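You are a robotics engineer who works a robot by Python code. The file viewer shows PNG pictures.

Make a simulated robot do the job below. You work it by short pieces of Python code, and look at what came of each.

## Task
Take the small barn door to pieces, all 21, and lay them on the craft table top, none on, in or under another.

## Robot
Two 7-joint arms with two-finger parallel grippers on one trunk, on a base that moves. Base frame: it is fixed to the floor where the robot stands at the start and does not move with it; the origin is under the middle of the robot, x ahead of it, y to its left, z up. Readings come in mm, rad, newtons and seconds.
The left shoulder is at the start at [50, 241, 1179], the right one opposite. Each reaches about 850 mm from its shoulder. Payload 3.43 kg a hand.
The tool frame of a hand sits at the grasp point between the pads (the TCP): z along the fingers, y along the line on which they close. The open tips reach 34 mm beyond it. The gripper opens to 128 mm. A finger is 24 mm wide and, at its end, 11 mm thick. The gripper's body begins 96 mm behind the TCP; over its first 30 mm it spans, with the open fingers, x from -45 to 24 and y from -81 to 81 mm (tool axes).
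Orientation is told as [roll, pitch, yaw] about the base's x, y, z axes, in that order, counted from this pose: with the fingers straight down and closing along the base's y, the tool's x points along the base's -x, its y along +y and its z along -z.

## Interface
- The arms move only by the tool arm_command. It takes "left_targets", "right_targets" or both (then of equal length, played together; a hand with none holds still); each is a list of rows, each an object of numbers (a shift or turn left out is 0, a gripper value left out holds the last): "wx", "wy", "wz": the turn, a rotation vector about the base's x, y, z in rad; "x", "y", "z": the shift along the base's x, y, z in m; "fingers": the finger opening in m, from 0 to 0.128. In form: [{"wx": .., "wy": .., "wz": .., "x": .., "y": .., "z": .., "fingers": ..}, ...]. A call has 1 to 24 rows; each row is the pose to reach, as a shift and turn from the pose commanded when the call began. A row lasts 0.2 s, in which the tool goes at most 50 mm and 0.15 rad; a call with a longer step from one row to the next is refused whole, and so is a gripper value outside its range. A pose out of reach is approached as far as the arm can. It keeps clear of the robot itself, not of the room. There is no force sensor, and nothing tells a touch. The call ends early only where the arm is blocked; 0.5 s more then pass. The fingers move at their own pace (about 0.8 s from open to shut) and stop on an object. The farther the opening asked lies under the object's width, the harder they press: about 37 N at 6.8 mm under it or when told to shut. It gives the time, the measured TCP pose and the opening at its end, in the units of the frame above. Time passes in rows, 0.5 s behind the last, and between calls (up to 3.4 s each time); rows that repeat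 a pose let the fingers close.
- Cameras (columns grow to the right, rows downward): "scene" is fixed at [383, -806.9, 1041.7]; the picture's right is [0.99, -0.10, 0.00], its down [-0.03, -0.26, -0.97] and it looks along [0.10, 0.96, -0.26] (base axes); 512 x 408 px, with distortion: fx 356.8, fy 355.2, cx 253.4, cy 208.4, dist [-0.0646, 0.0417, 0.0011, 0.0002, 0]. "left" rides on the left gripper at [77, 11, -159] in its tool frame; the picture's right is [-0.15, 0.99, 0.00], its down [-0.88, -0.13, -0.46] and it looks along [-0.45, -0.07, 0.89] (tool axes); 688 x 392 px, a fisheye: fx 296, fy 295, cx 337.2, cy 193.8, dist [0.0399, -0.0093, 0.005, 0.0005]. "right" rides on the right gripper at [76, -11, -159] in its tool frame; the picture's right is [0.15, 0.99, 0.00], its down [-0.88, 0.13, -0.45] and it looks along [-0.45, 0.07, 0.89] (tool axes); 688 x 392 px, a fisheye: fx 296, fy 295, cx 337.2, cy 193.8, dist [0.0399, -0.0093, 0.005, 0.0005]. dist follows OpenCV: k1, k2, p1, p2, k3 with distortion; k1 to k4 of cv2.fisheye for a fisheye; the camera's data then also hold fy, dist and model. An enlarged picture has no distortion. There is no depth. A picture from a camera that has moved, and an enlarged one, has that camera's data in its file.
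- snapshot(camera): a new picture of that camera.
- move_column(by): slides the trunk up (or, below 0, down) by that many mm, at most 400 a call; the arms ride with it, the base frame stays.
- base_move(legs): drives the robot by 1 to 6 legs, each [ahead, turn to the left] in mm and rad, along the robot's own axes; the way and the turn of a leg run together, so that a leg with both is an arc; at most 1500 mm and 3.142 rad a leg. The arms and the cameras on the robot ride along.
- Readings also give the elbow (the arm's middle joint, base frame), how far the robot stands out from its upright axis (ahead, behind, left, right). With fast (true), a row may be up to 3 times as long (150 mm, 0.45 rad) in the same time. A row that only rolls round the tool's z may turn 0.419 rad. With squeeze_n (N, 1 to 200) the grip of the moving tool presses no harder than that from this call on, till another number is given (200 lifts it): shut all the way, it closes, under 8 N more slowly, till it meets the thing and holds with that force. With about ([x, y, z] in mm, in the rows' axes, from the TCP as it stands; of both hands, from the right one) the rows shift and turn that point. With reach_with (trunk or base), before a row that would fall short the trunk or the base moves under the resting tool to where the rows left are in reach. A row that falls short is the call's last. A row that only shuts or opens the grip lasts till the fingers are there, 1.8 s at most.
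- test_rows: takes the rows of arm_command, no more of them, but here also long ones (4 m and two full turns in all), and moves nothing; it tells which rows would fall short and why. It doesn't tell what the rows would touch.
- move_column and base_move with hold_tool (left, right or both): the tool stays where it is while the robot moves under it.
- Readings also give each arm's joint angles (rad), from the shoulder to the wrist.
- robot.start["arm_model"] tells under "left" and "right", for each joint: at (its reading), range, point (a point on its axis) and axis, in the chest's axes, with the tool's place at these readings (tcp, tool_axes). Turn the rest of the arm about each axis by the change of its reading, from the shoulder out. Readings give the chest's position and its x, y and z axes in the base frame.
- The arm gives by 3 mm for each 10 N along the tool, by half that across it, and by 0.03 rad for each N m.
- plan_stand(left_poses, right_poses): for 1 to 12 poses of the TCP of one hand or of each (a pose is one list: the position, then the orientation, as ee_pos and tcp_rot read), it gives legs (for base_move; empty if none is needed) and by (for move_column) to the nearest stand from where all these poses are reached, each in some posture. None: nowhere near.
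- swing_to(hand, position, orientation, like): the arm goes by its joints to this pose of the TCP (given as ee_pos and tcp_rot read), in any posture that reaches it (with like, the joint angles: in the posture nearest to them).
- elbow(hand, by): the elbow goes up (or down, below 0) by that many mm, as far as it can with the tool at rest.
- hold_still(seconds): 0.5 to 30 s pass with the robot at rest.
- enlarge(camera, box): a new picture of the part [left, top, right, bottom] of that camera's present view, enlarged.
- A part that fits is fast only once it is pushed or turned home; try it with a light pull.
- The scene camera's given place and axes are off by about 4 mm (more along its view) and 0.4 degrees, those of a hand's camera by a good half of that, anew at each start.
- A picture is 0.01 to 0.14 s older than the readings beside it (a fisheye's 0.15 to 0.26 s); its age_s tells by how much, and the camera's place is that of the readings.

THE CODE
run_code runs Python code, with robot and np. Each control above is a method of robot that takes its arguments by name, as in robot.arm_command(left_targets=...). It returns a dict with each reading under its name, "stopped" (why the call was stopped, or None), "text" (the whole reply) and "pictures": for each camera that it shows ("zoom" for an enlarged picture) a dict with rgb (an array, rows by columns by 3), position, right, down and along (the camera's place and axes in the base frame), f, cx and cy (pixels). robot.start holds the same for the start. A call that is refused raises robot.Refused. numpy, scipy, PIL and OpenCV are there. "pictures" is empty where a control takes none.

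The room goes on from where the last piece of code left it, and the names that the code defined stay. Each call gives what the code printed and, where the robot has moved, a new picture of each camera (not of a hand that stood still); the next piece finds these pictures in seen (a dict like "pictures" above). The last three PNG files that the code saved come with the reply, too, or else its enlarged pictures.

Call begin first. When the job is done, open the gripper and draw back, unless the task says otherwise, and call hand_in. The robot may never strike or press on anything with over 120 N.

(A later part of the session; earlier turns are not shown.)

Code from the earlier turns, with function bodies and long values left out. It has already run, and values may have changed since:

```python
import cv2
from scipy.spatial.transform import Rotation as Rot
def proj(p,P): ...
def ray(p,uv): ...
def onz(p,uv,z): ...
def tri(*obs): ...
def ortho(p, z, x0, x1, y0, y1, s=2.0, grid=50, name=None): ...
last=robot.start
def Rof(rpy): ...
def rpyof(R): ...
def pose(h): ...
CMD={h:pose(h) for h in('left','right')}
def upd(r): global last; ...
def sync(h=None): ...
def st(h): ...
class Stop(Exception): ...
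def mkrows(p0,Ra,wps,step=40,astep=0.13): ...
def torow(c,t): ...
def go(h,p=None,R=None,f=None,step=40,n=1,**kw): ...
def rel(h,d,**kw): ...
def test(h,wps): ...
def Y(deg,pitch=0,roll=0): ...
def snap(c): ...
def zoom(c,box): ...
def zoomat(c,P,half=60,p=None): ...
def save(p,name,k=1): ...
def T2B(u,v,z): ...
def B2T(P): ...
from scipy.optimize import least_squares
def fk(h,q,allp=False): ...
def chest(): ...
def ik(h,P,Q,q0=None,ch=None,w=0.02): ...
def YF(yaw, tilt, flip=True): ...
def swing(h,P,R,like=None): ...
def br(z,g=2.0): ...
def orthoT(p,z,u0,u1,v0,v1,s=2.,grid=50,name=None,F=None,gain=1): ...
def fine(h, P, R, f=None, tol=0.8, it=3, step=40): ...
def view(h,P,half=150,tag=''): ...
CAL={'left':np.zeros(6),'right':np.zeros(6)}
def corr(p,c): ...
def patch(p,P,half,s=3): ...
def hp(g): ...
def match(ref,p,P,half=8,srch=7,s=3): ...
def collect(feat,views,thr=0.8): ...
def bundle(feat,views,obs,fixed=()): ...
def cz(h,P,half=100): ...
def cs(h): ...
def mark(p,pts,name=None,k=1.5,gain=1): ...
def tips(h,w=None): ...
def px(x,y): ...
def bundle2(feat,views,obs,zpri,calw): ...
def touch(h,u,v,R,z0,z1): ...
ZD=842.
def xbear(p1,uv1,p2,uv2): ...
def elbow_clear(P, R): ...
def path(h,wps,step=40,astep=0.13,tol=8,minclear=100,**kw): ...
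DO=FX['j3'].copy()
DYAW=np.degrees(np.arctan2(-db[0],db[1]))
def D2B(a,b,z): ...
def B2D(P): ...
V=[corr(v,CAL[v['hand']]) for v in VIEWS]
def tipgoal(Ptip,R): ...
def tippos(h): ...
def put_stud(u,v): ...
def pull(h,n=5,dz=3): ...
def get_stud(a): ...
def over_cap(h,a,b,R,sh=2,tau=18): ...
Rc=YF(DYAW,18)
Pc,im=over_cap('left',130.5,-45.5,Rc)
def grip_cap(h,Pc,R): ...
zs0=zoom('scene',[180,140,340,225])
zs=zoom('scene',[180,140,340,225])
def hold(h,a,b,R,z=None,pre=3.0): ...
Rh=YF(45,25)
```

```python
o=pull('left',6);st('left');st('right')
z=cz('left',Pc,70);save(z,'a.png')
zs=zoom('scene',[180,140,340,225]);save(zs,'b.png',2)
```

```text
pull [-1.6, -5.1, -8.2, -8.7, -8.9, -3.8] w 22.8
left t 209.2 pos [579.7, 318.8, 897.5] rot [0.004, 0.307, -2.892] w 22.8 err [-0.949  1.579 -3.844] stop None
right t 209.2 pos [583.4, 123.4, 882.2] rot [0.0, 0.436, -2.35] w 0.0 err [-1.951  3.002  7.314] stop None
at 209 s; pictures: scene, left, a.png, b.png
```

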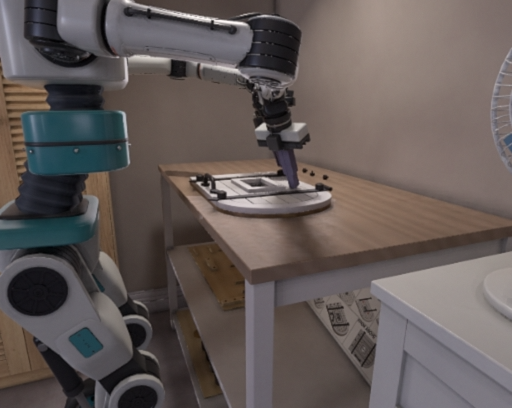

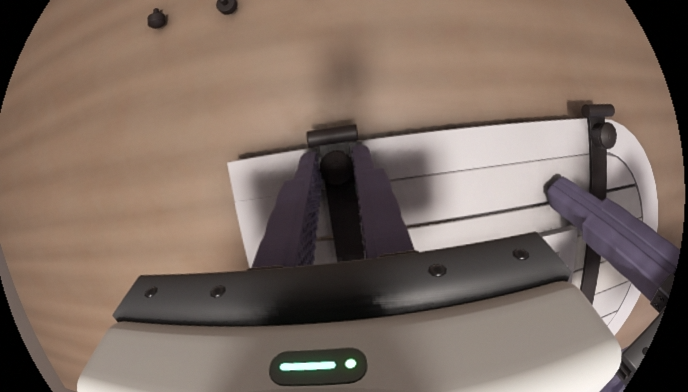

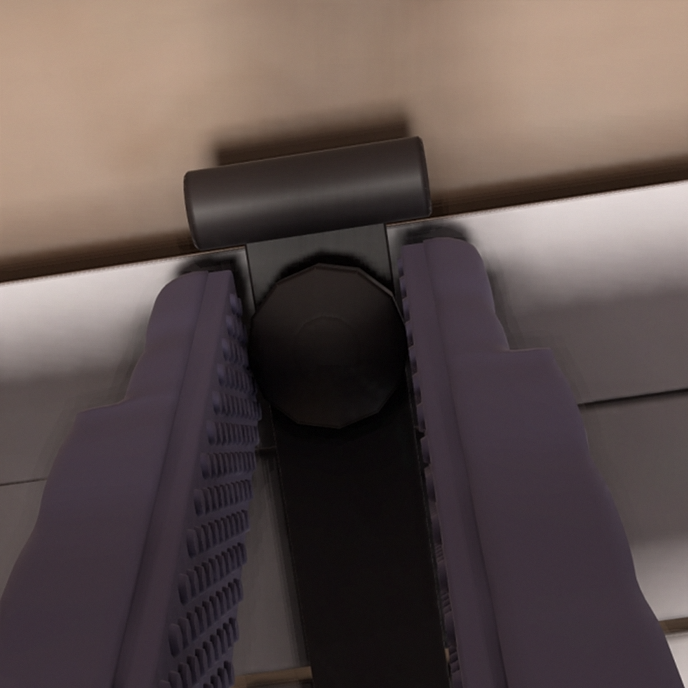

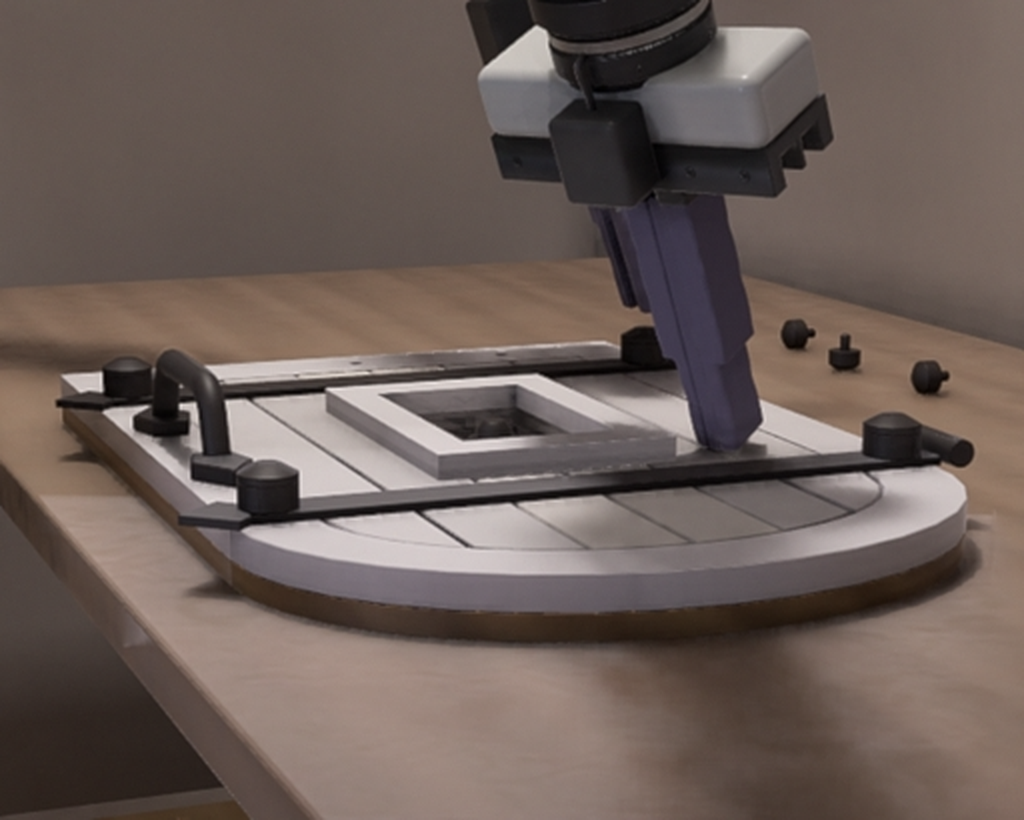

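```python
o=pull('left',4,2.5);st('left');st('right')
z=cz('left',Pc,70);save(z,'a.png')
zs=zoom('scene',[180,140,340,225]);save(zs,'b.png',2)
```

```text
pull [-0.6, -1.0, -1.5, -2.4] w 10.0
left t 212.4 pos [580.1, 318.9, 908.9] rot [0.002, 0.318, -2.889] w 10.0 err [-0.549  1.679 -2.444] stop None
right t 212.4 pos [582.6, 122.4, 879.8] rot [0.007, 0.437, -2.35] w 0.0 err [-2.751  2.002  4.914] stop None
at 212 s; pictures: scene, a.png, b.png
```

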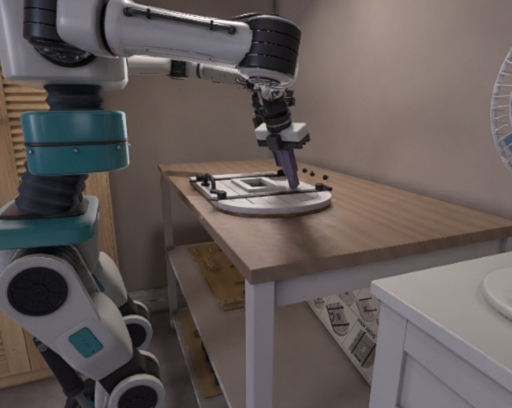

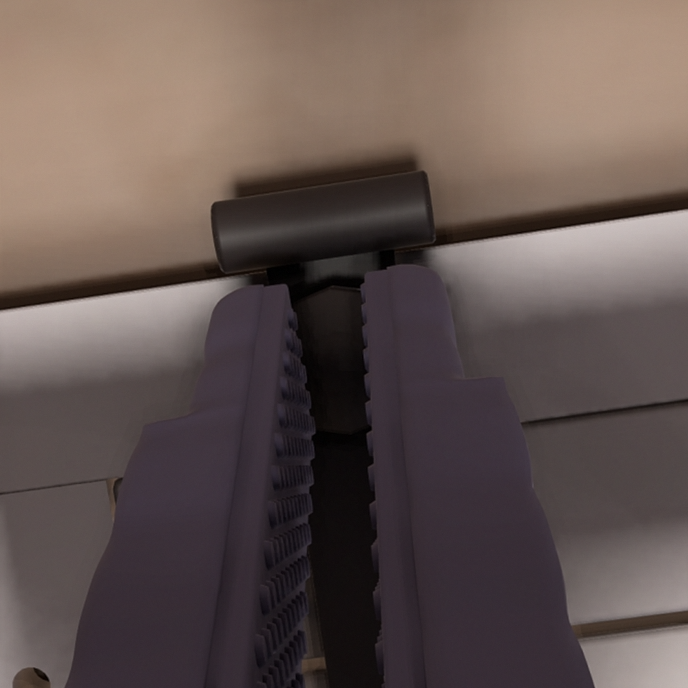

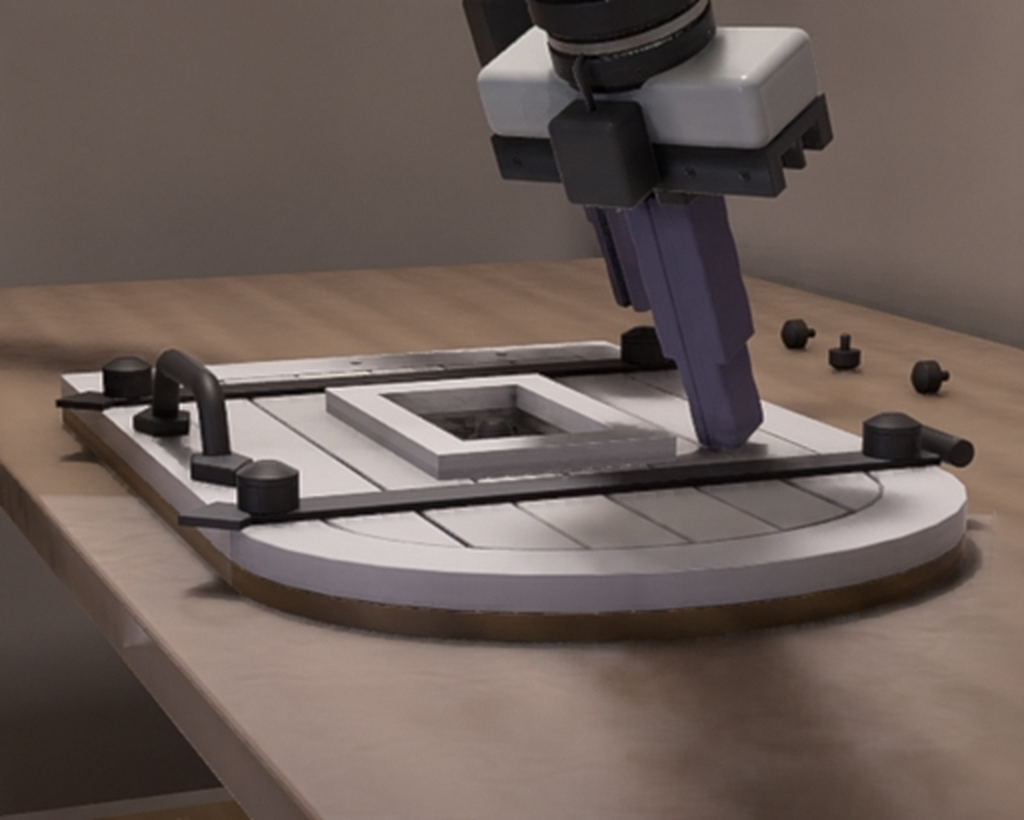

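```python
go('left',f=44,n=3);rel('left',[0,0,15]);sync('left')
Rv=YF(DYAW-9,0);Pv=D2B(130.5,-45.5,ZD+4.8)
fine('left',tipgoal(Pv,Rv)+[0,0,25],Rv,f=44);st('left')
z0=cz('left',Pv,60)
def capview(z,a,b,zz=ZD+17): return orthoT(z,zz,a-35,a+35,b-35,b+35,8,10,F=D2B,gain=2.2)
save(capview(z0,130.5,-45.5),'a.png')
zs=zoom('scene',[255,150,325,205]);save(zs,'b.png',2)
```

```text
left t 216.5 pos [588.8, 319.1, 905.4] rot [-0.001, 0.0, -3.043] w 43.6 err [-0.088 -0.235 -0.4  ] stop None
at 217 s; pictures: scene, left, a.png, b.png
```

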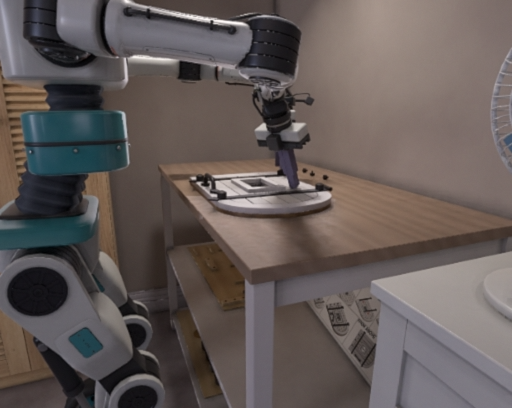

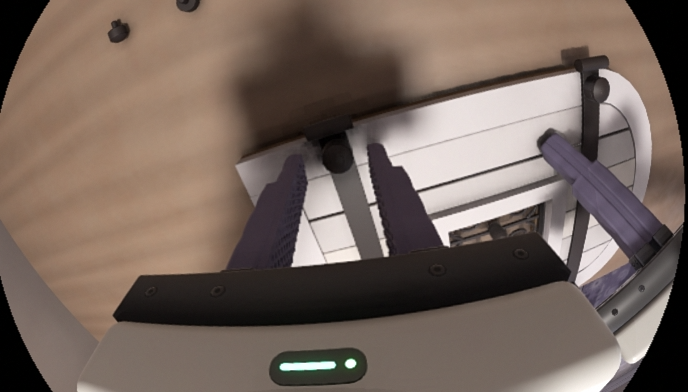

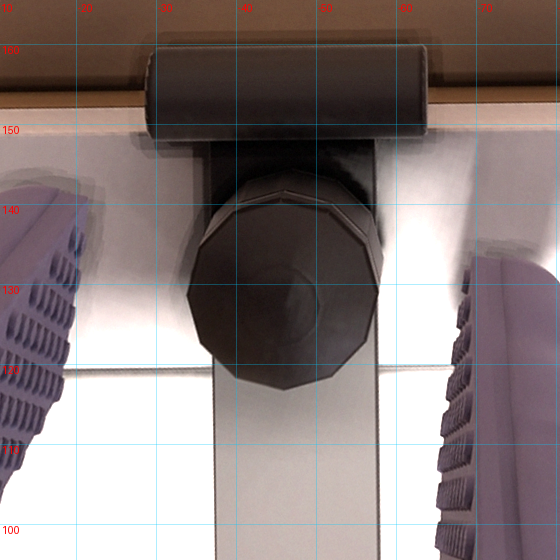

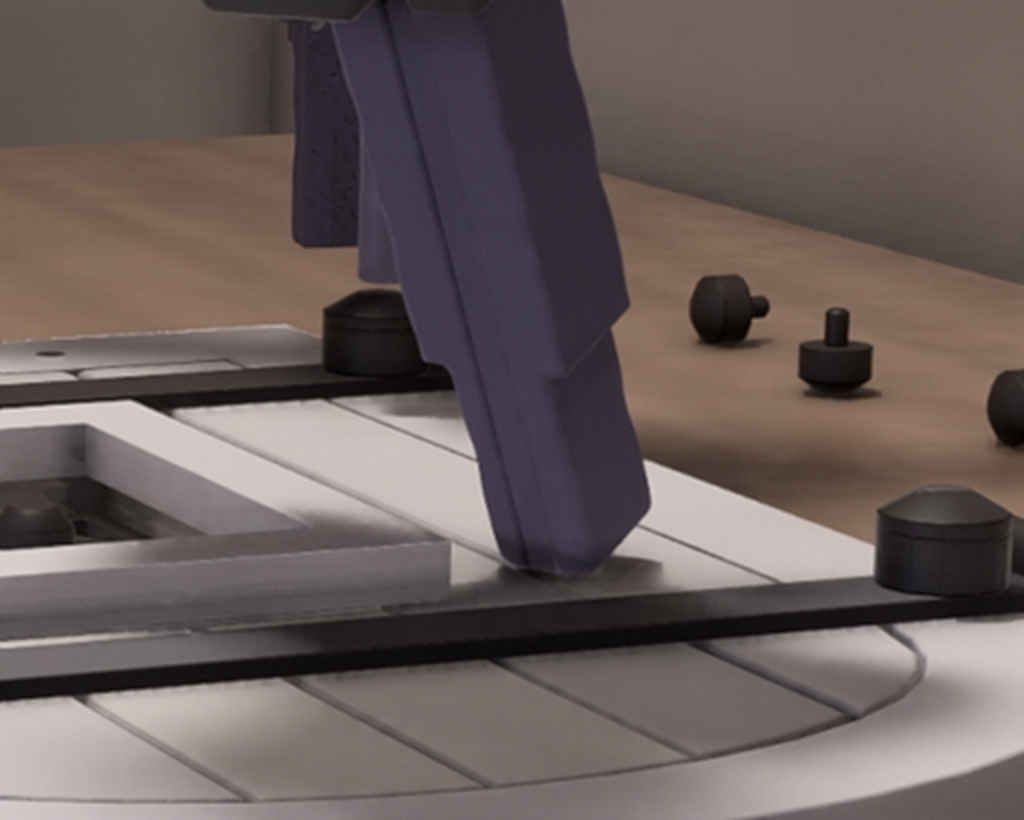

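```python
Rv=YF(DYAW-12,0);Pv=D2B(129.5,-46,ZD+3)
fine('left',tipgoal(Pv,Rv),Rv,step=12,tol=1.0);st('left')
go('left',f=0,n=5,squeeze_n=200);st('left')
ims=[capview(cz('left',Pv,60),130.5,-45.5)]
for y in (-3,6):
    go('left',R=YF(DYAW+y,0),n=3);st('left');print(np.degrees(rpyof(pose('left')[1]))[2]+180-DYAW)
    ims.append(capview(cz('left',Pv,60),130.5,-45.5))
save(np.hstack(ims),'a.png')
```

```text
left t 219.2 pos [588.0, 318.2, 878.1] rot [-0.001, 0.006, -3.095] w 43.6 err [-0.044 -0.402 -0.9  ] stop None
left t 220.7 pos [588.4, 320.7, 879.6] rot [-0.002, 0.004, -3.069] w 25.9 err [0.356 2.098 0.6  ] stop None
left t 221.7 pos [588.3, 320.8, 879.6] rot [0.0, 0.002, -2.939] w 23.0 err [0.256 2.198 0.6  ] stop None
-2.7824294667811618
left t 222.5 pos [588.3, 320.7, 879.6] rot [-0.001, 0.006, -2.817] w 23.1 err [0.256 2.098 0.6  ] stop None
4.207655633814829
at 222 s; pictures: scene, left, a.png
```

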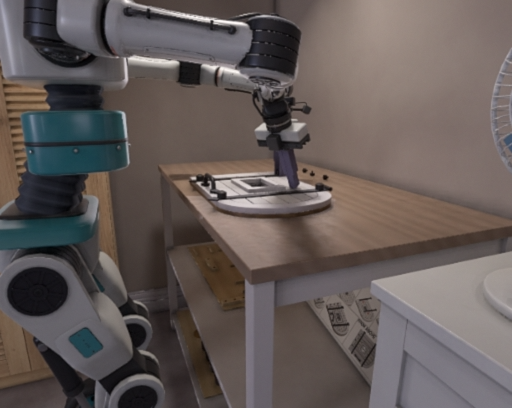

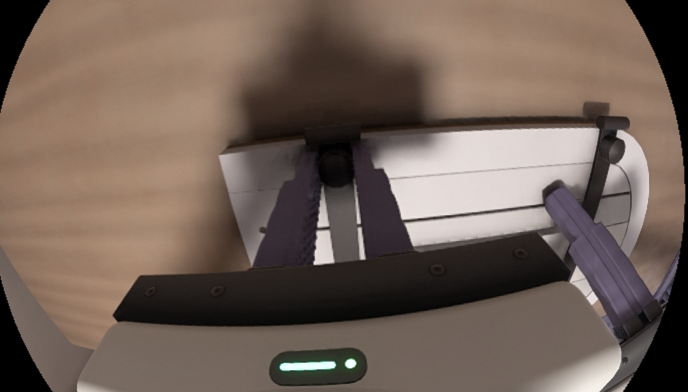

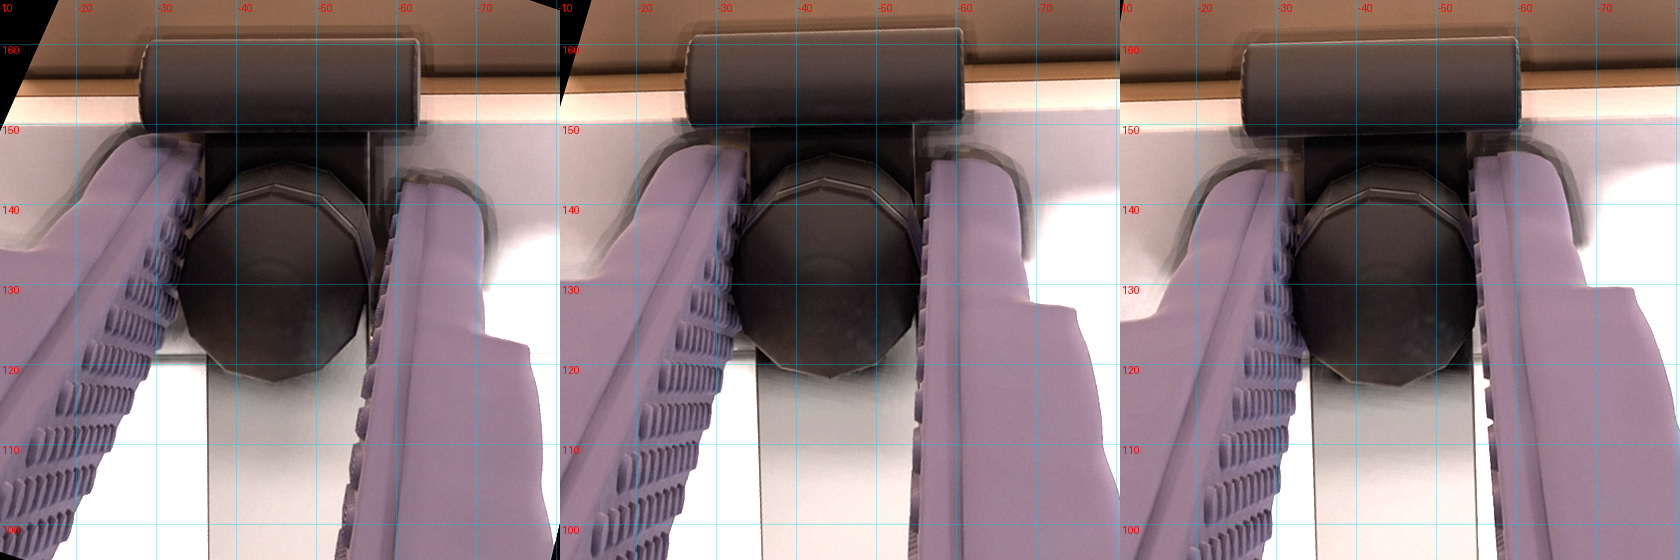

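```python
go('left',R=YF(DYAW,0),n=2);go('left',f=44,n=3);rel('left',[0,0,60],step=20);sync('left')
rel('right',[0,0,60],step=20,tol=25);sync('right')
REF=(DO.copy(),DYAW)
def mkF(O,yaw):
    t=np.radians(yaw);c_,s_=np.cos(t),np.sin(t)
    return lambda a,b,z: np.array([O[0]+a*c_-b*s_,O[1]+a*s_+b*c_,z])
REFV=[(V[1],REF),(V[4],REF),(V[5],REF),(V[7],REF)]
DF={'c0':(-147,39.5),'c1':(147,39.5),'j0':(-114.5,0),'j6':(114.5,0),'j1':(-76.5,0),'j2':(-38,0),'j3':(0,0),'j4':(38,0),'j5':(76.5,0),'a1':(-76,-350),'a2':(-38,-368),'a3':(0,-372),'a4':(38,-368),'a5':(76,-350)}
def dpatch(p,F,a,b,half,s=3):
    im=orthoT(p,ZD,a-half,a+half,b-half,b+half,s,0,F=F)
    return hp(cv2.cvtColor(im,cv2.COLOR_RGB2GRAY).astype(np.float32))[4*s:-4*s,4*s:-4*s]
def locate(p,srch=12,thr=0.78,names=None,apply=True):
    global DO,DYAW
    F=mkF(DO,DYAW);A=[];B=[];s=3;used=[]
    for n,(a,b) in DF.items():
        if names and n not in names: continue
        g=dpatch(p,F,a,b,9+srch+4);best=(0,None)
        for rv,rf in REFV:
            t=dpatch(rv,mkF(*rf),a,b,9+4)
            if t.std()<0.02: continue
            m=cv2.matchTemplate(g,t,cv2.TM_CCOEFF_NORMED);_,sc_,_,(j,i)=cv2.minMaxLoc(m)
            if sc_>best[0] and 0<i<m.shape[0]-1 and 0<j<m.shape[1]-1: best=(sc_,(-(i-srch*s)/s,-(j-srch*s)/s))
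        if best[0]>thr: A.append((a,b));B.append((a+best[1][0],b+best[1][1]));used.append(n)
    A=np.array(A,float);B=np.array(B)
    if len(A)<3: print('locate: too few',used);return
    def res(x):
        c_,s_=np.cos(x[2]),np.sin(x[2]);return (A@np.array([[c_,s_],[-s_,c_]])+x[:2]-B).ravel()
    x=least_squares(res,[0,0,0],loss='cauchy',f_scale=0.7).x
    print('door shift',x[:2],np.degrees(x[2]).round(2),used,np.abs(res(x)).reshape(-1,2).max(1).round(1))
    if apply: DO=F(x[0],x[1],ZD);DYAW+=np.degrees(x[2])
go('right',T2B(100,200,960),YF(30,0),tol=25);sync('right')
go('left',T2B(230,570,1010),YF(DYAW,0),f=110,tol=25);sync('left')
z=corr(view('left',D2B(0,-150,ZD),180),CAL['left']);locate(z)
orthoT(z,ZD,-175,175,-420,60,2.2,20,'a.png',F=D2B);
```

```text
door shift [-2.029  0.679] 0.16 ['c0', 'j0', 'j6', 'j1', 'j2', 'j3', 'j4', 'j5', 'a1', 'a2', 'a3', 'a5'] [0.9 0.7 0.3 0.4 0.4 0.3 0.9 1.1 1.5 1.6 1.7 0.9]
at 230 s; pictures: scene, right, left, a.png
```

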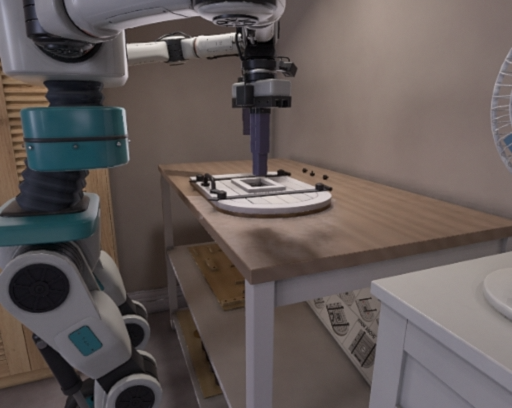

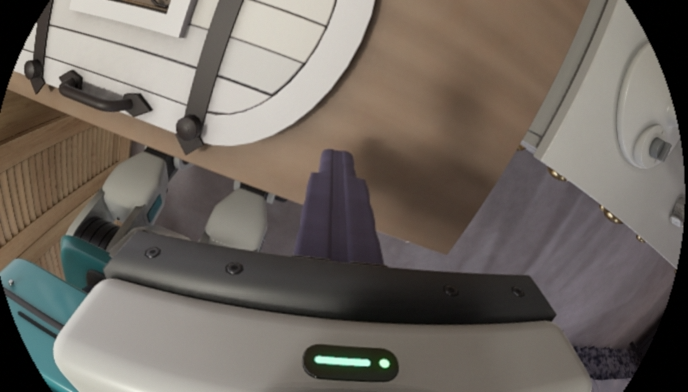

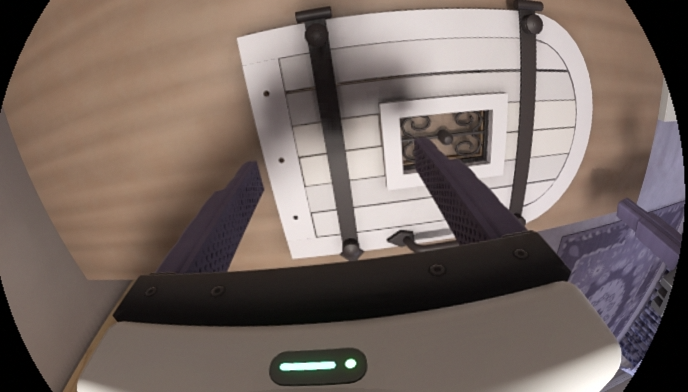

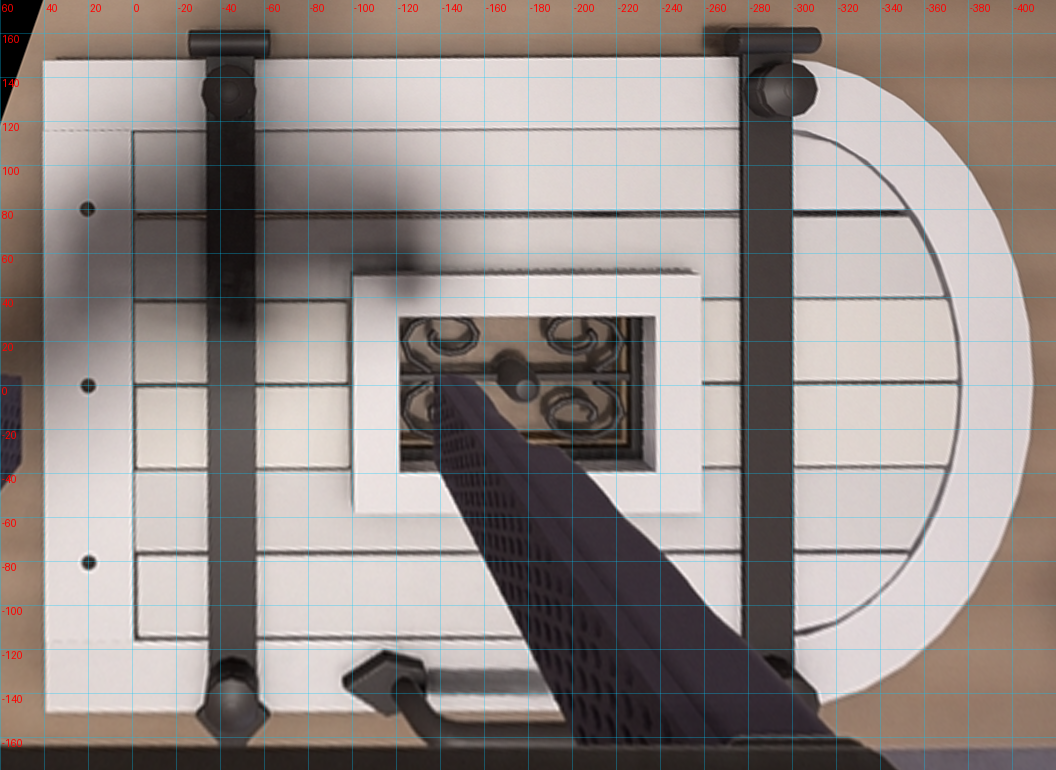

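```python
go('left',T2B(150,560,980),Y(245),f=0,tol=25);sync('left')
Rhl=YF(-75,25,False)
hold('left',-85,-130,Rhl,pre=2)
Rv=Y(DYAW-195);Pv=D2B(-130.5,-286,ZD+5.2)
go('right',T2B(70,300,960),YF(10,0),f=44,tol=25);sync('right')
fine('right',tipgoal(Pv,Rv)+[0,0,25],Rv,f=44);st('right');print(last['right_joint angles'])
save(capview(cz('right',Pv,60),-130.5,-286),'a.png')
```

```text
left t 237.7 pos [395.4, 198.6, 881.1] rot [0.01, -0.436, -1.318] w 0.0 err [-0.299  0.775  5.214] stop None
right t 241.0 pos [395.9, 23.3, 905.1] rot [0.001, -0.003, 3.135] w 44.4 err [ 1.34   1.781 -1.1  ] stop None
[1.442, 0.545, -1.593, 2.138, -1.71, 1.555, 1.874]
at 241 s; pictures: scene, right, left, a.png
```

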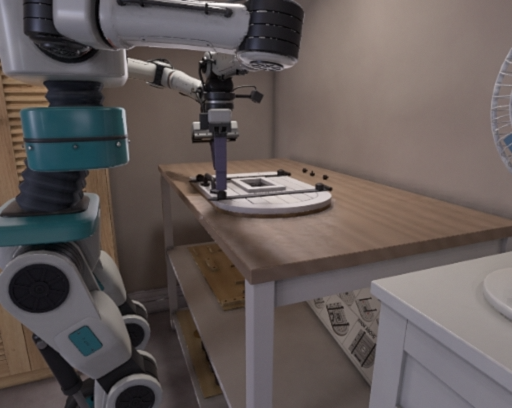

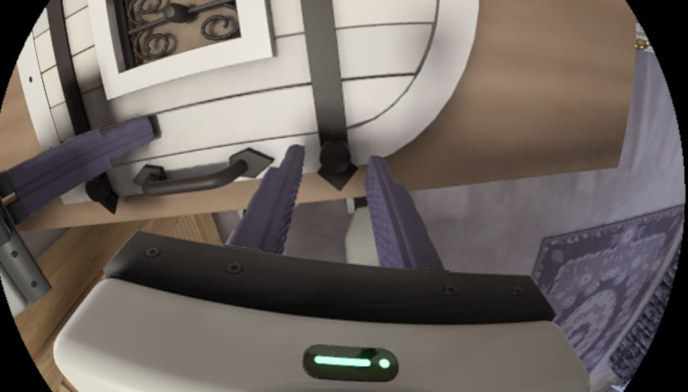

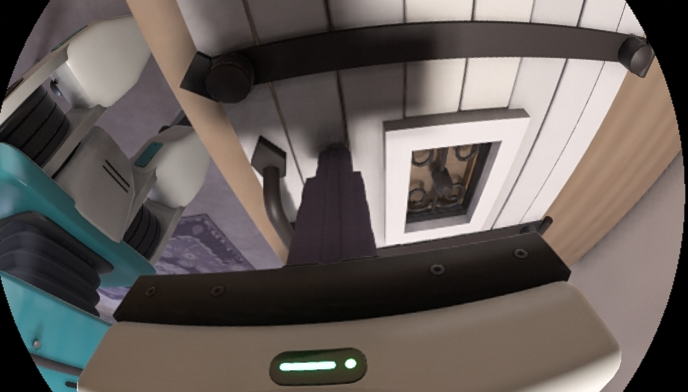

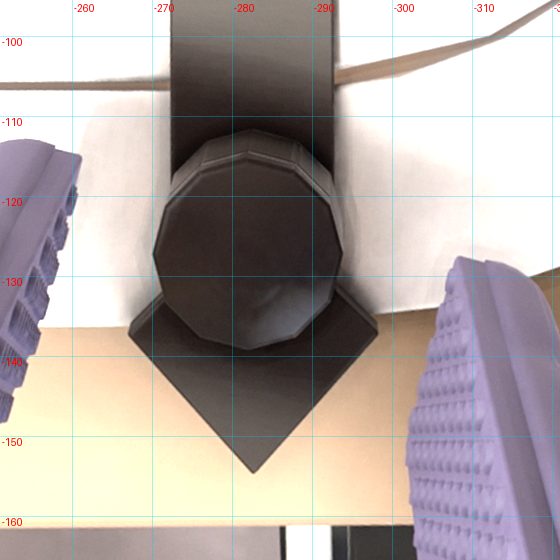

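```python
Pv=D2B(-127,-282,ZD+5.5)
fine('right',tipgoal(Pv,Rv)+[0,0,12],Rv,step=12,tol=1.0);st('right')
fine('right',tipgoal(Pv,Rv),Rv,step=12,tol=1.0);st('right')
save(capview(cz('right',Pv,60),-130.5,-286),'a.png')
zs=zoom('scene',[185,165,255,220]);save(zs,'b.png',2)
```

```text
right t 243.3 pos [397.8, 25.6, 894.5] rot [0.0, 0.0, 3.136] w 44.4 err [ 0.857 -0.669  1.   ] stop None
right t 245.2 pos [395.7, 27.0, 881.7] rot [0.002, 0.001, 3.137] w 44.4 err [-1.243  0.731  0.2  ] stop None
at 245 s; pictures: scene, right, a.png, b.png
```

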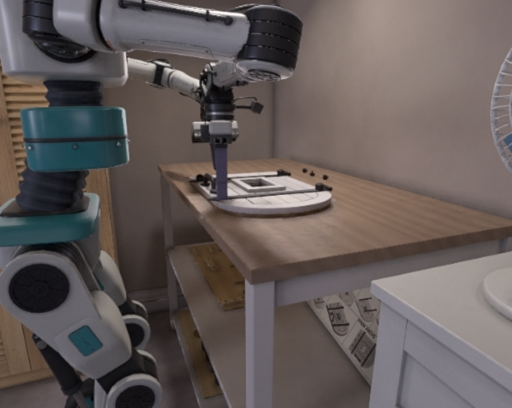

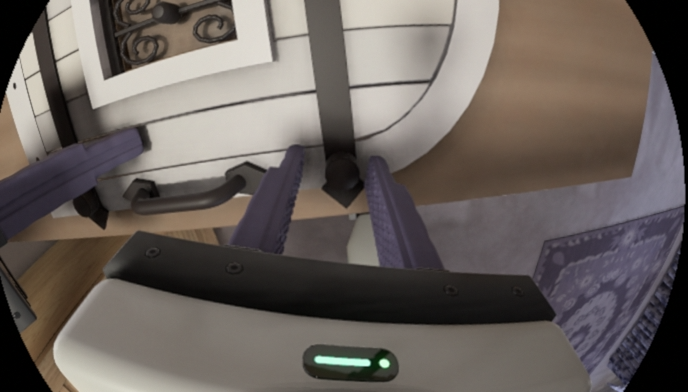

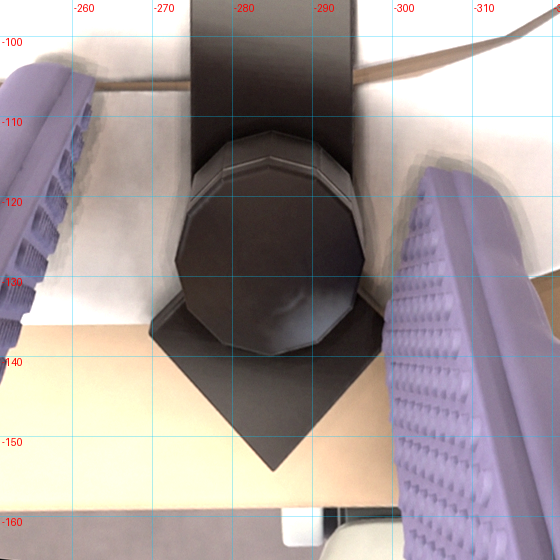

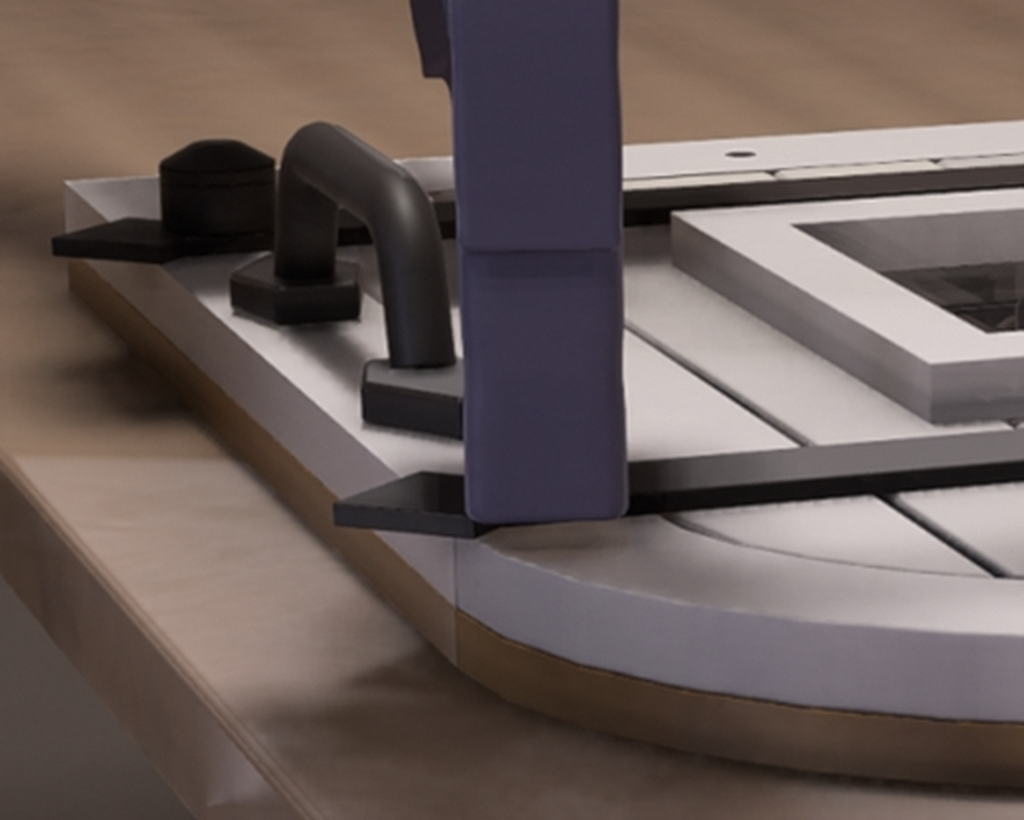

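```python
def cz(h,P,half=100):
    upd(robot.hold_still(seconds=0.5));return corr(zoomat(h,P,half),CAL[h])
rel('right',D2B(0.5,-2,0)-D2B(0,0,0))
go('right',f=0,n=5,squeeze_n=200);st('right')
ims=[];zz=[]
for k in range(3):
    go('right',R=Y(DYAW-195+35*(k+1)),astep=0.1);p,R=pose('right')
    print(k,'yaw err',np.degrees(Rot.from_matrix(R@CMD['right'][1].T).as_rotvec()),p-CMD['right'][0],last['right_gripper_width'])
    ims.append(capview(cz('right',Pv,60),-130.5,-286));zz.append(zoom('scene',[190,170,250,218])['rgb'])
save(np.hstack(ims),'a.png');save(np.hstack(zz),'b.png')
```

```text
right t 247.5 pos [396.5, 21.3, 881.8] rot [0.008, -0.005, 3.136] w 22.6 err [-1.429 -3.159  0.3  ] stop None
0 yaw err [-0.381 -0.052 -0.307] [-1.429 -1.459  0.9  ] 22.6
1 yaw err [-0.537  0.201 -0.07 ] [-2.229 -0.059  0.7  ] 22.6
2 yaw err [-0.528 -0.02   0.223] [-3.129 -1.059  1.1  ] 22.6
at 254 s; pictures: scene, right, a.png, b.png
```

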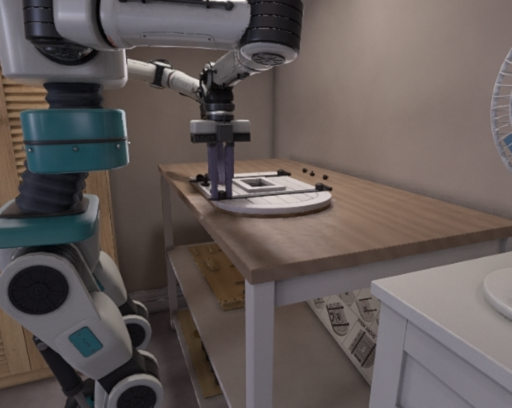

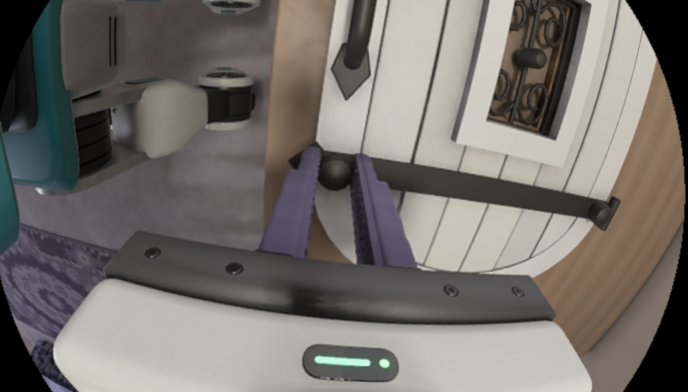

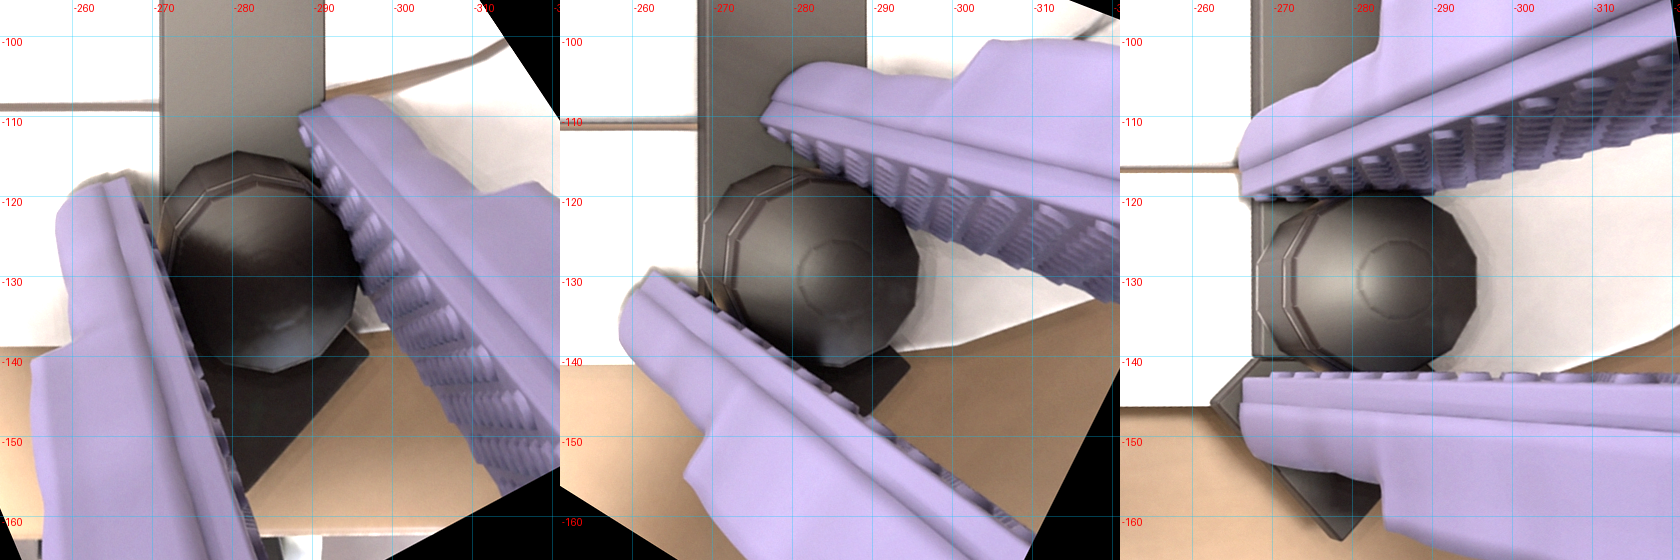

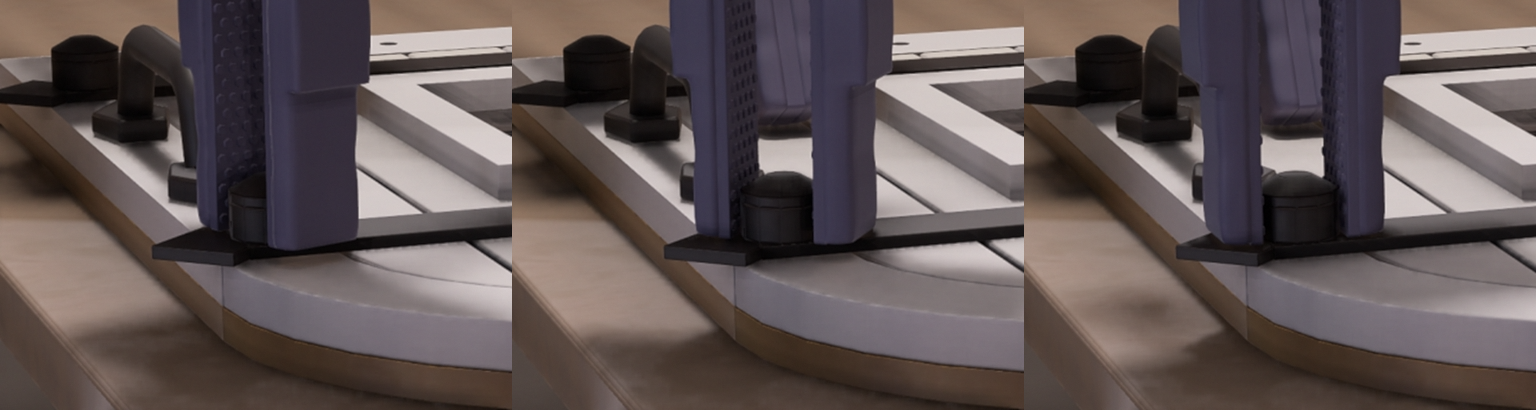

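```python
zz=[zoom('scene',[190,170,250,218])['rgb']]
go('right',R=Y(DYAW-195+175),astep=0.1);st('right');print(last['right_joint angles'])
zz.append(zoom('scene',[190,170,250,218])['rgb'])
pull('right',3,2.0);st('left')
zz.append(zoom('scene',[190,170,250,218])['rgb'])
save(np.hstack(zz),'b.png')
```

```text
right t 257.2 pos [394.5, 22.5, 882.4] rot [-0.009, 0.003, -0.093] w 22.6 err [-3.429 -1.959  0.9  ] stop None
[1.545, 0.524, -1.766, 2.121, -1.691, 1.412, -1.166]
pull [-1.1, -3.1, -5.5] w 22.6
left t 258.5 pos [396.2, 198.5, 880.1] rot [0.006, -0.437, -1.314] w 0.0 err [0.501 0.675 4.214] stop None
at 259 s; pictures: scene, right, b.png
```

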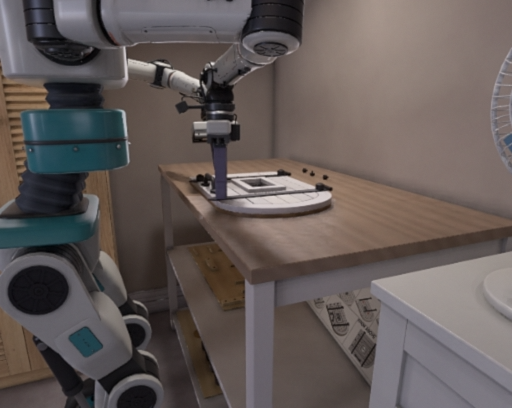

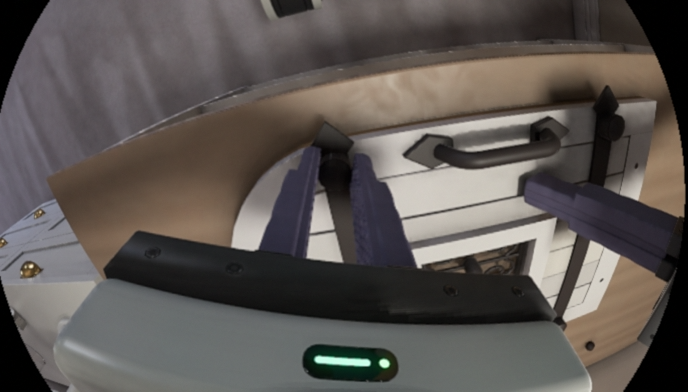

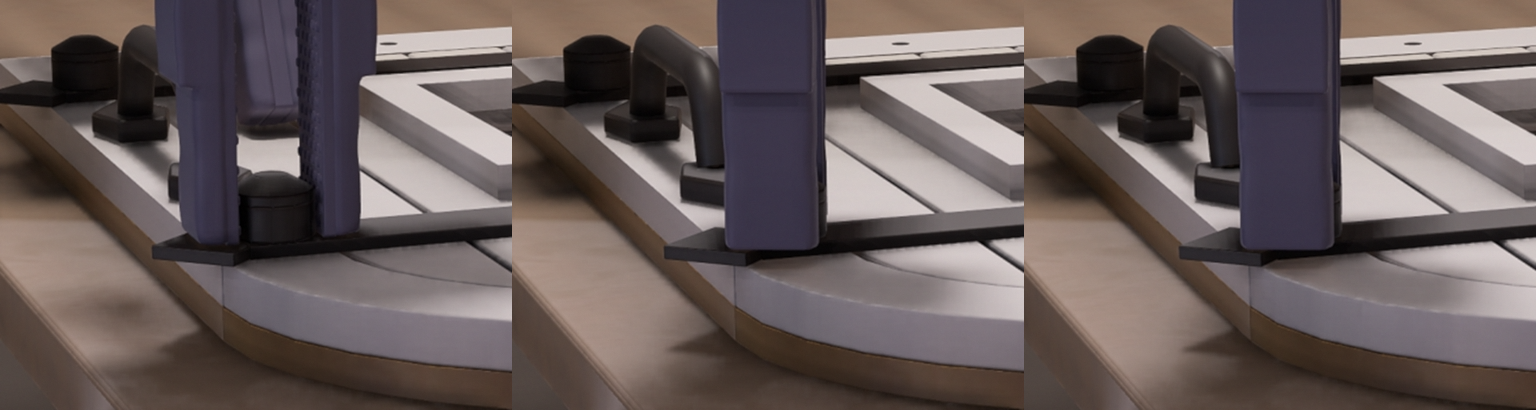

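```python
rel('right',[0,0,-6],n=2);go('right',f=44,n=3);rel('right',[0,0,45],step=20);sync('right')
zs=zoom('scene',[195,170,245,210]);save(zs,'a.png',2.5)
z=cz('left',D2B(-130,-286,ZD+10),35);save(br(z,1.6),'b.png',1.3)
```

```text
at 262 s; pictures: scene, right, a.png, b.png
```

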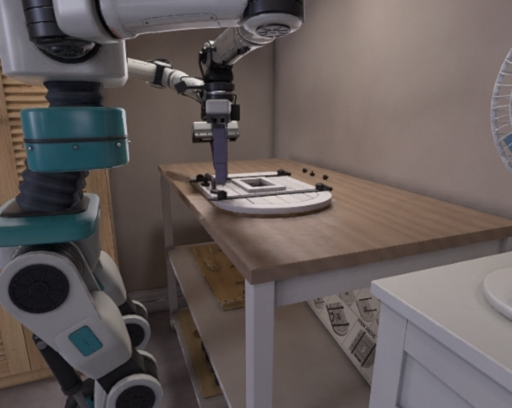

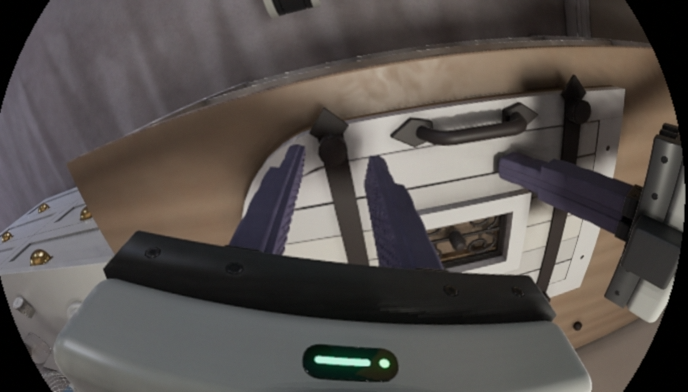

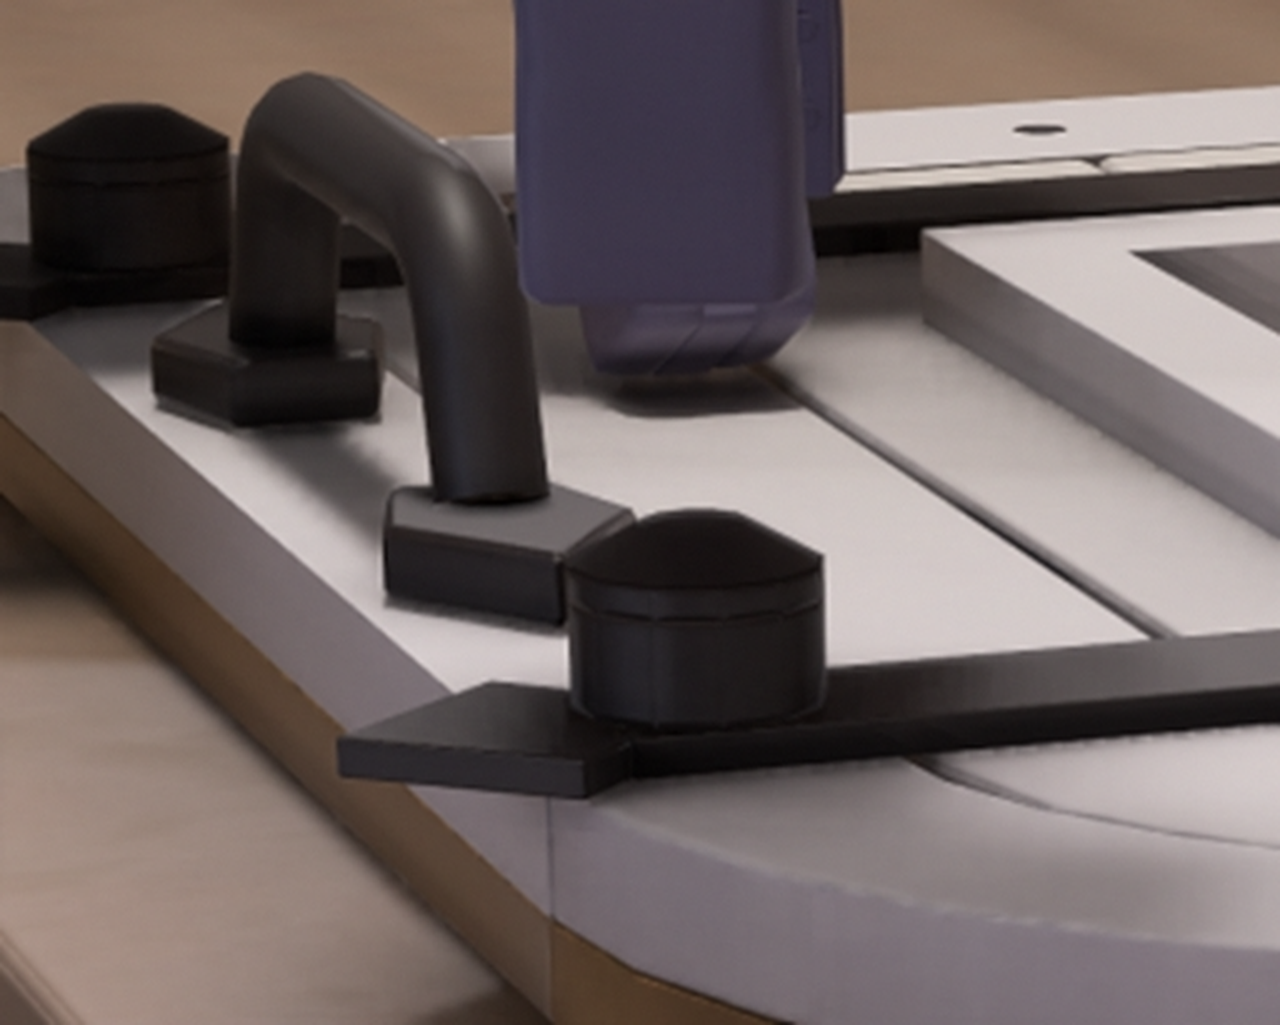

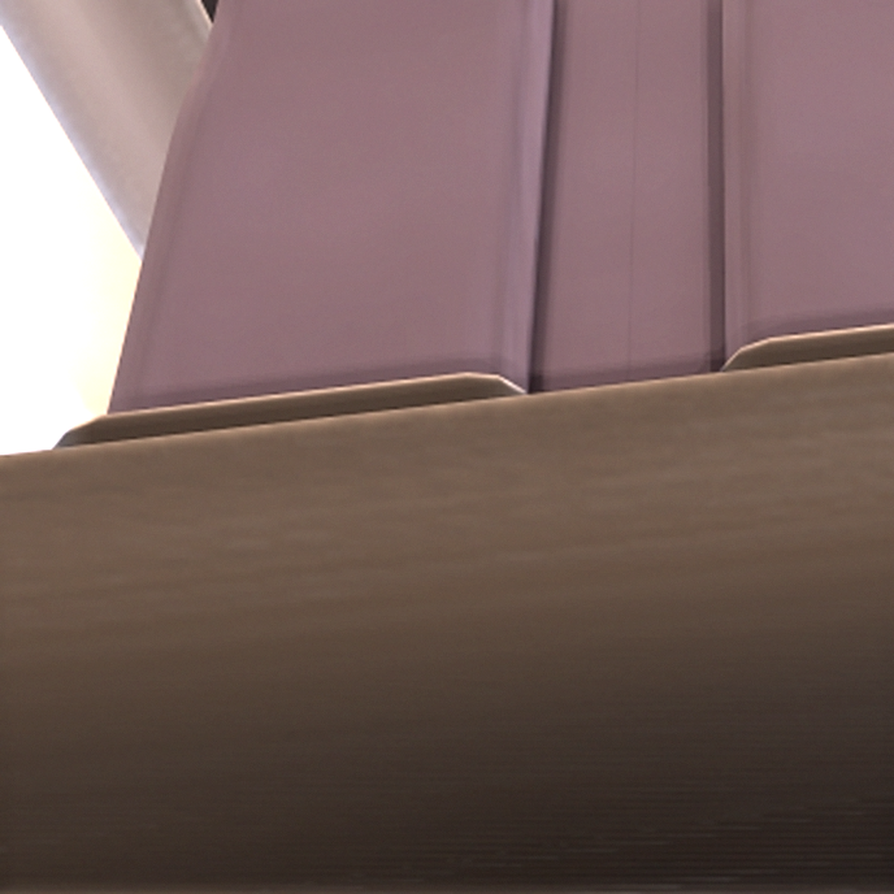

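```python
rel('left',[0,0,-2])
Rv=Y(DYAW-110);Pv=D2B(-129.5,-283,ZD+5.0)
fine('right',tipgoal(Pv,Rv)+[0,0,25],Rv,f=44)
save(capview(cz('right',Pv,60),-130.5,-286),'a.png')
fine('right',tipgoal(Pv,Rv),Rv,step=12,tol=1.0);st('right')
go('right',f=0,n=5,squeeze_n=200);st('right')
zz=[]
for k in range(6):
    go('right',CMD['right'][0]+[0,0,2.2],Y(DYAW-110+(15 if k%2==0 else 0)),tol=20)
    print(k,(pose('right')[0]-CMD['right'][0]),last['right_gripper_width'],pose('left')[0]-CMD['left'][0])
    zz.append(zoom('scene',[190,170,250,218])['rgb'])
save(np.vstack([np.hstack(zz[:3]),np.hstack(zz[3:])]),'b.png')
```

```text
right t 268.7 pos [394.6, 25.2, 881.8] rot [0.0, 0.001, -1.67] w 43.4 err [-0.174  0.526  0.8  ] stop None
right t 270.3 pos [396.9, 24.6, 881.5] rot [0.01, 0.0, -1.666] w 22.6 err [ 2.126 -0.074  0.5  ] stop None
0 [ 0.426 -0.074 -0.7  ] 22.6 [0.501 0.575 6.014]
1 [ 1.426  1.026 -3.2  ] 22.6 [0.601 0.575 6.014]
2 [ 1.626 -0.274 -5.6  ] 22.6 [0.601 0.575 6.014]
3 [ 1.026  0.726 -8.8  ] 22.6 [0.701 0.575 6.014]
4 [ 0.726  0.426 -9.6  ] 22.6 [0.801 0.575 6.014]
5 [ 0.426 -1.074 -8.9  ] 23.0 [0.301 0.275 6.014]
at 276 s; pictures: scene, right, a.png, b.png
```

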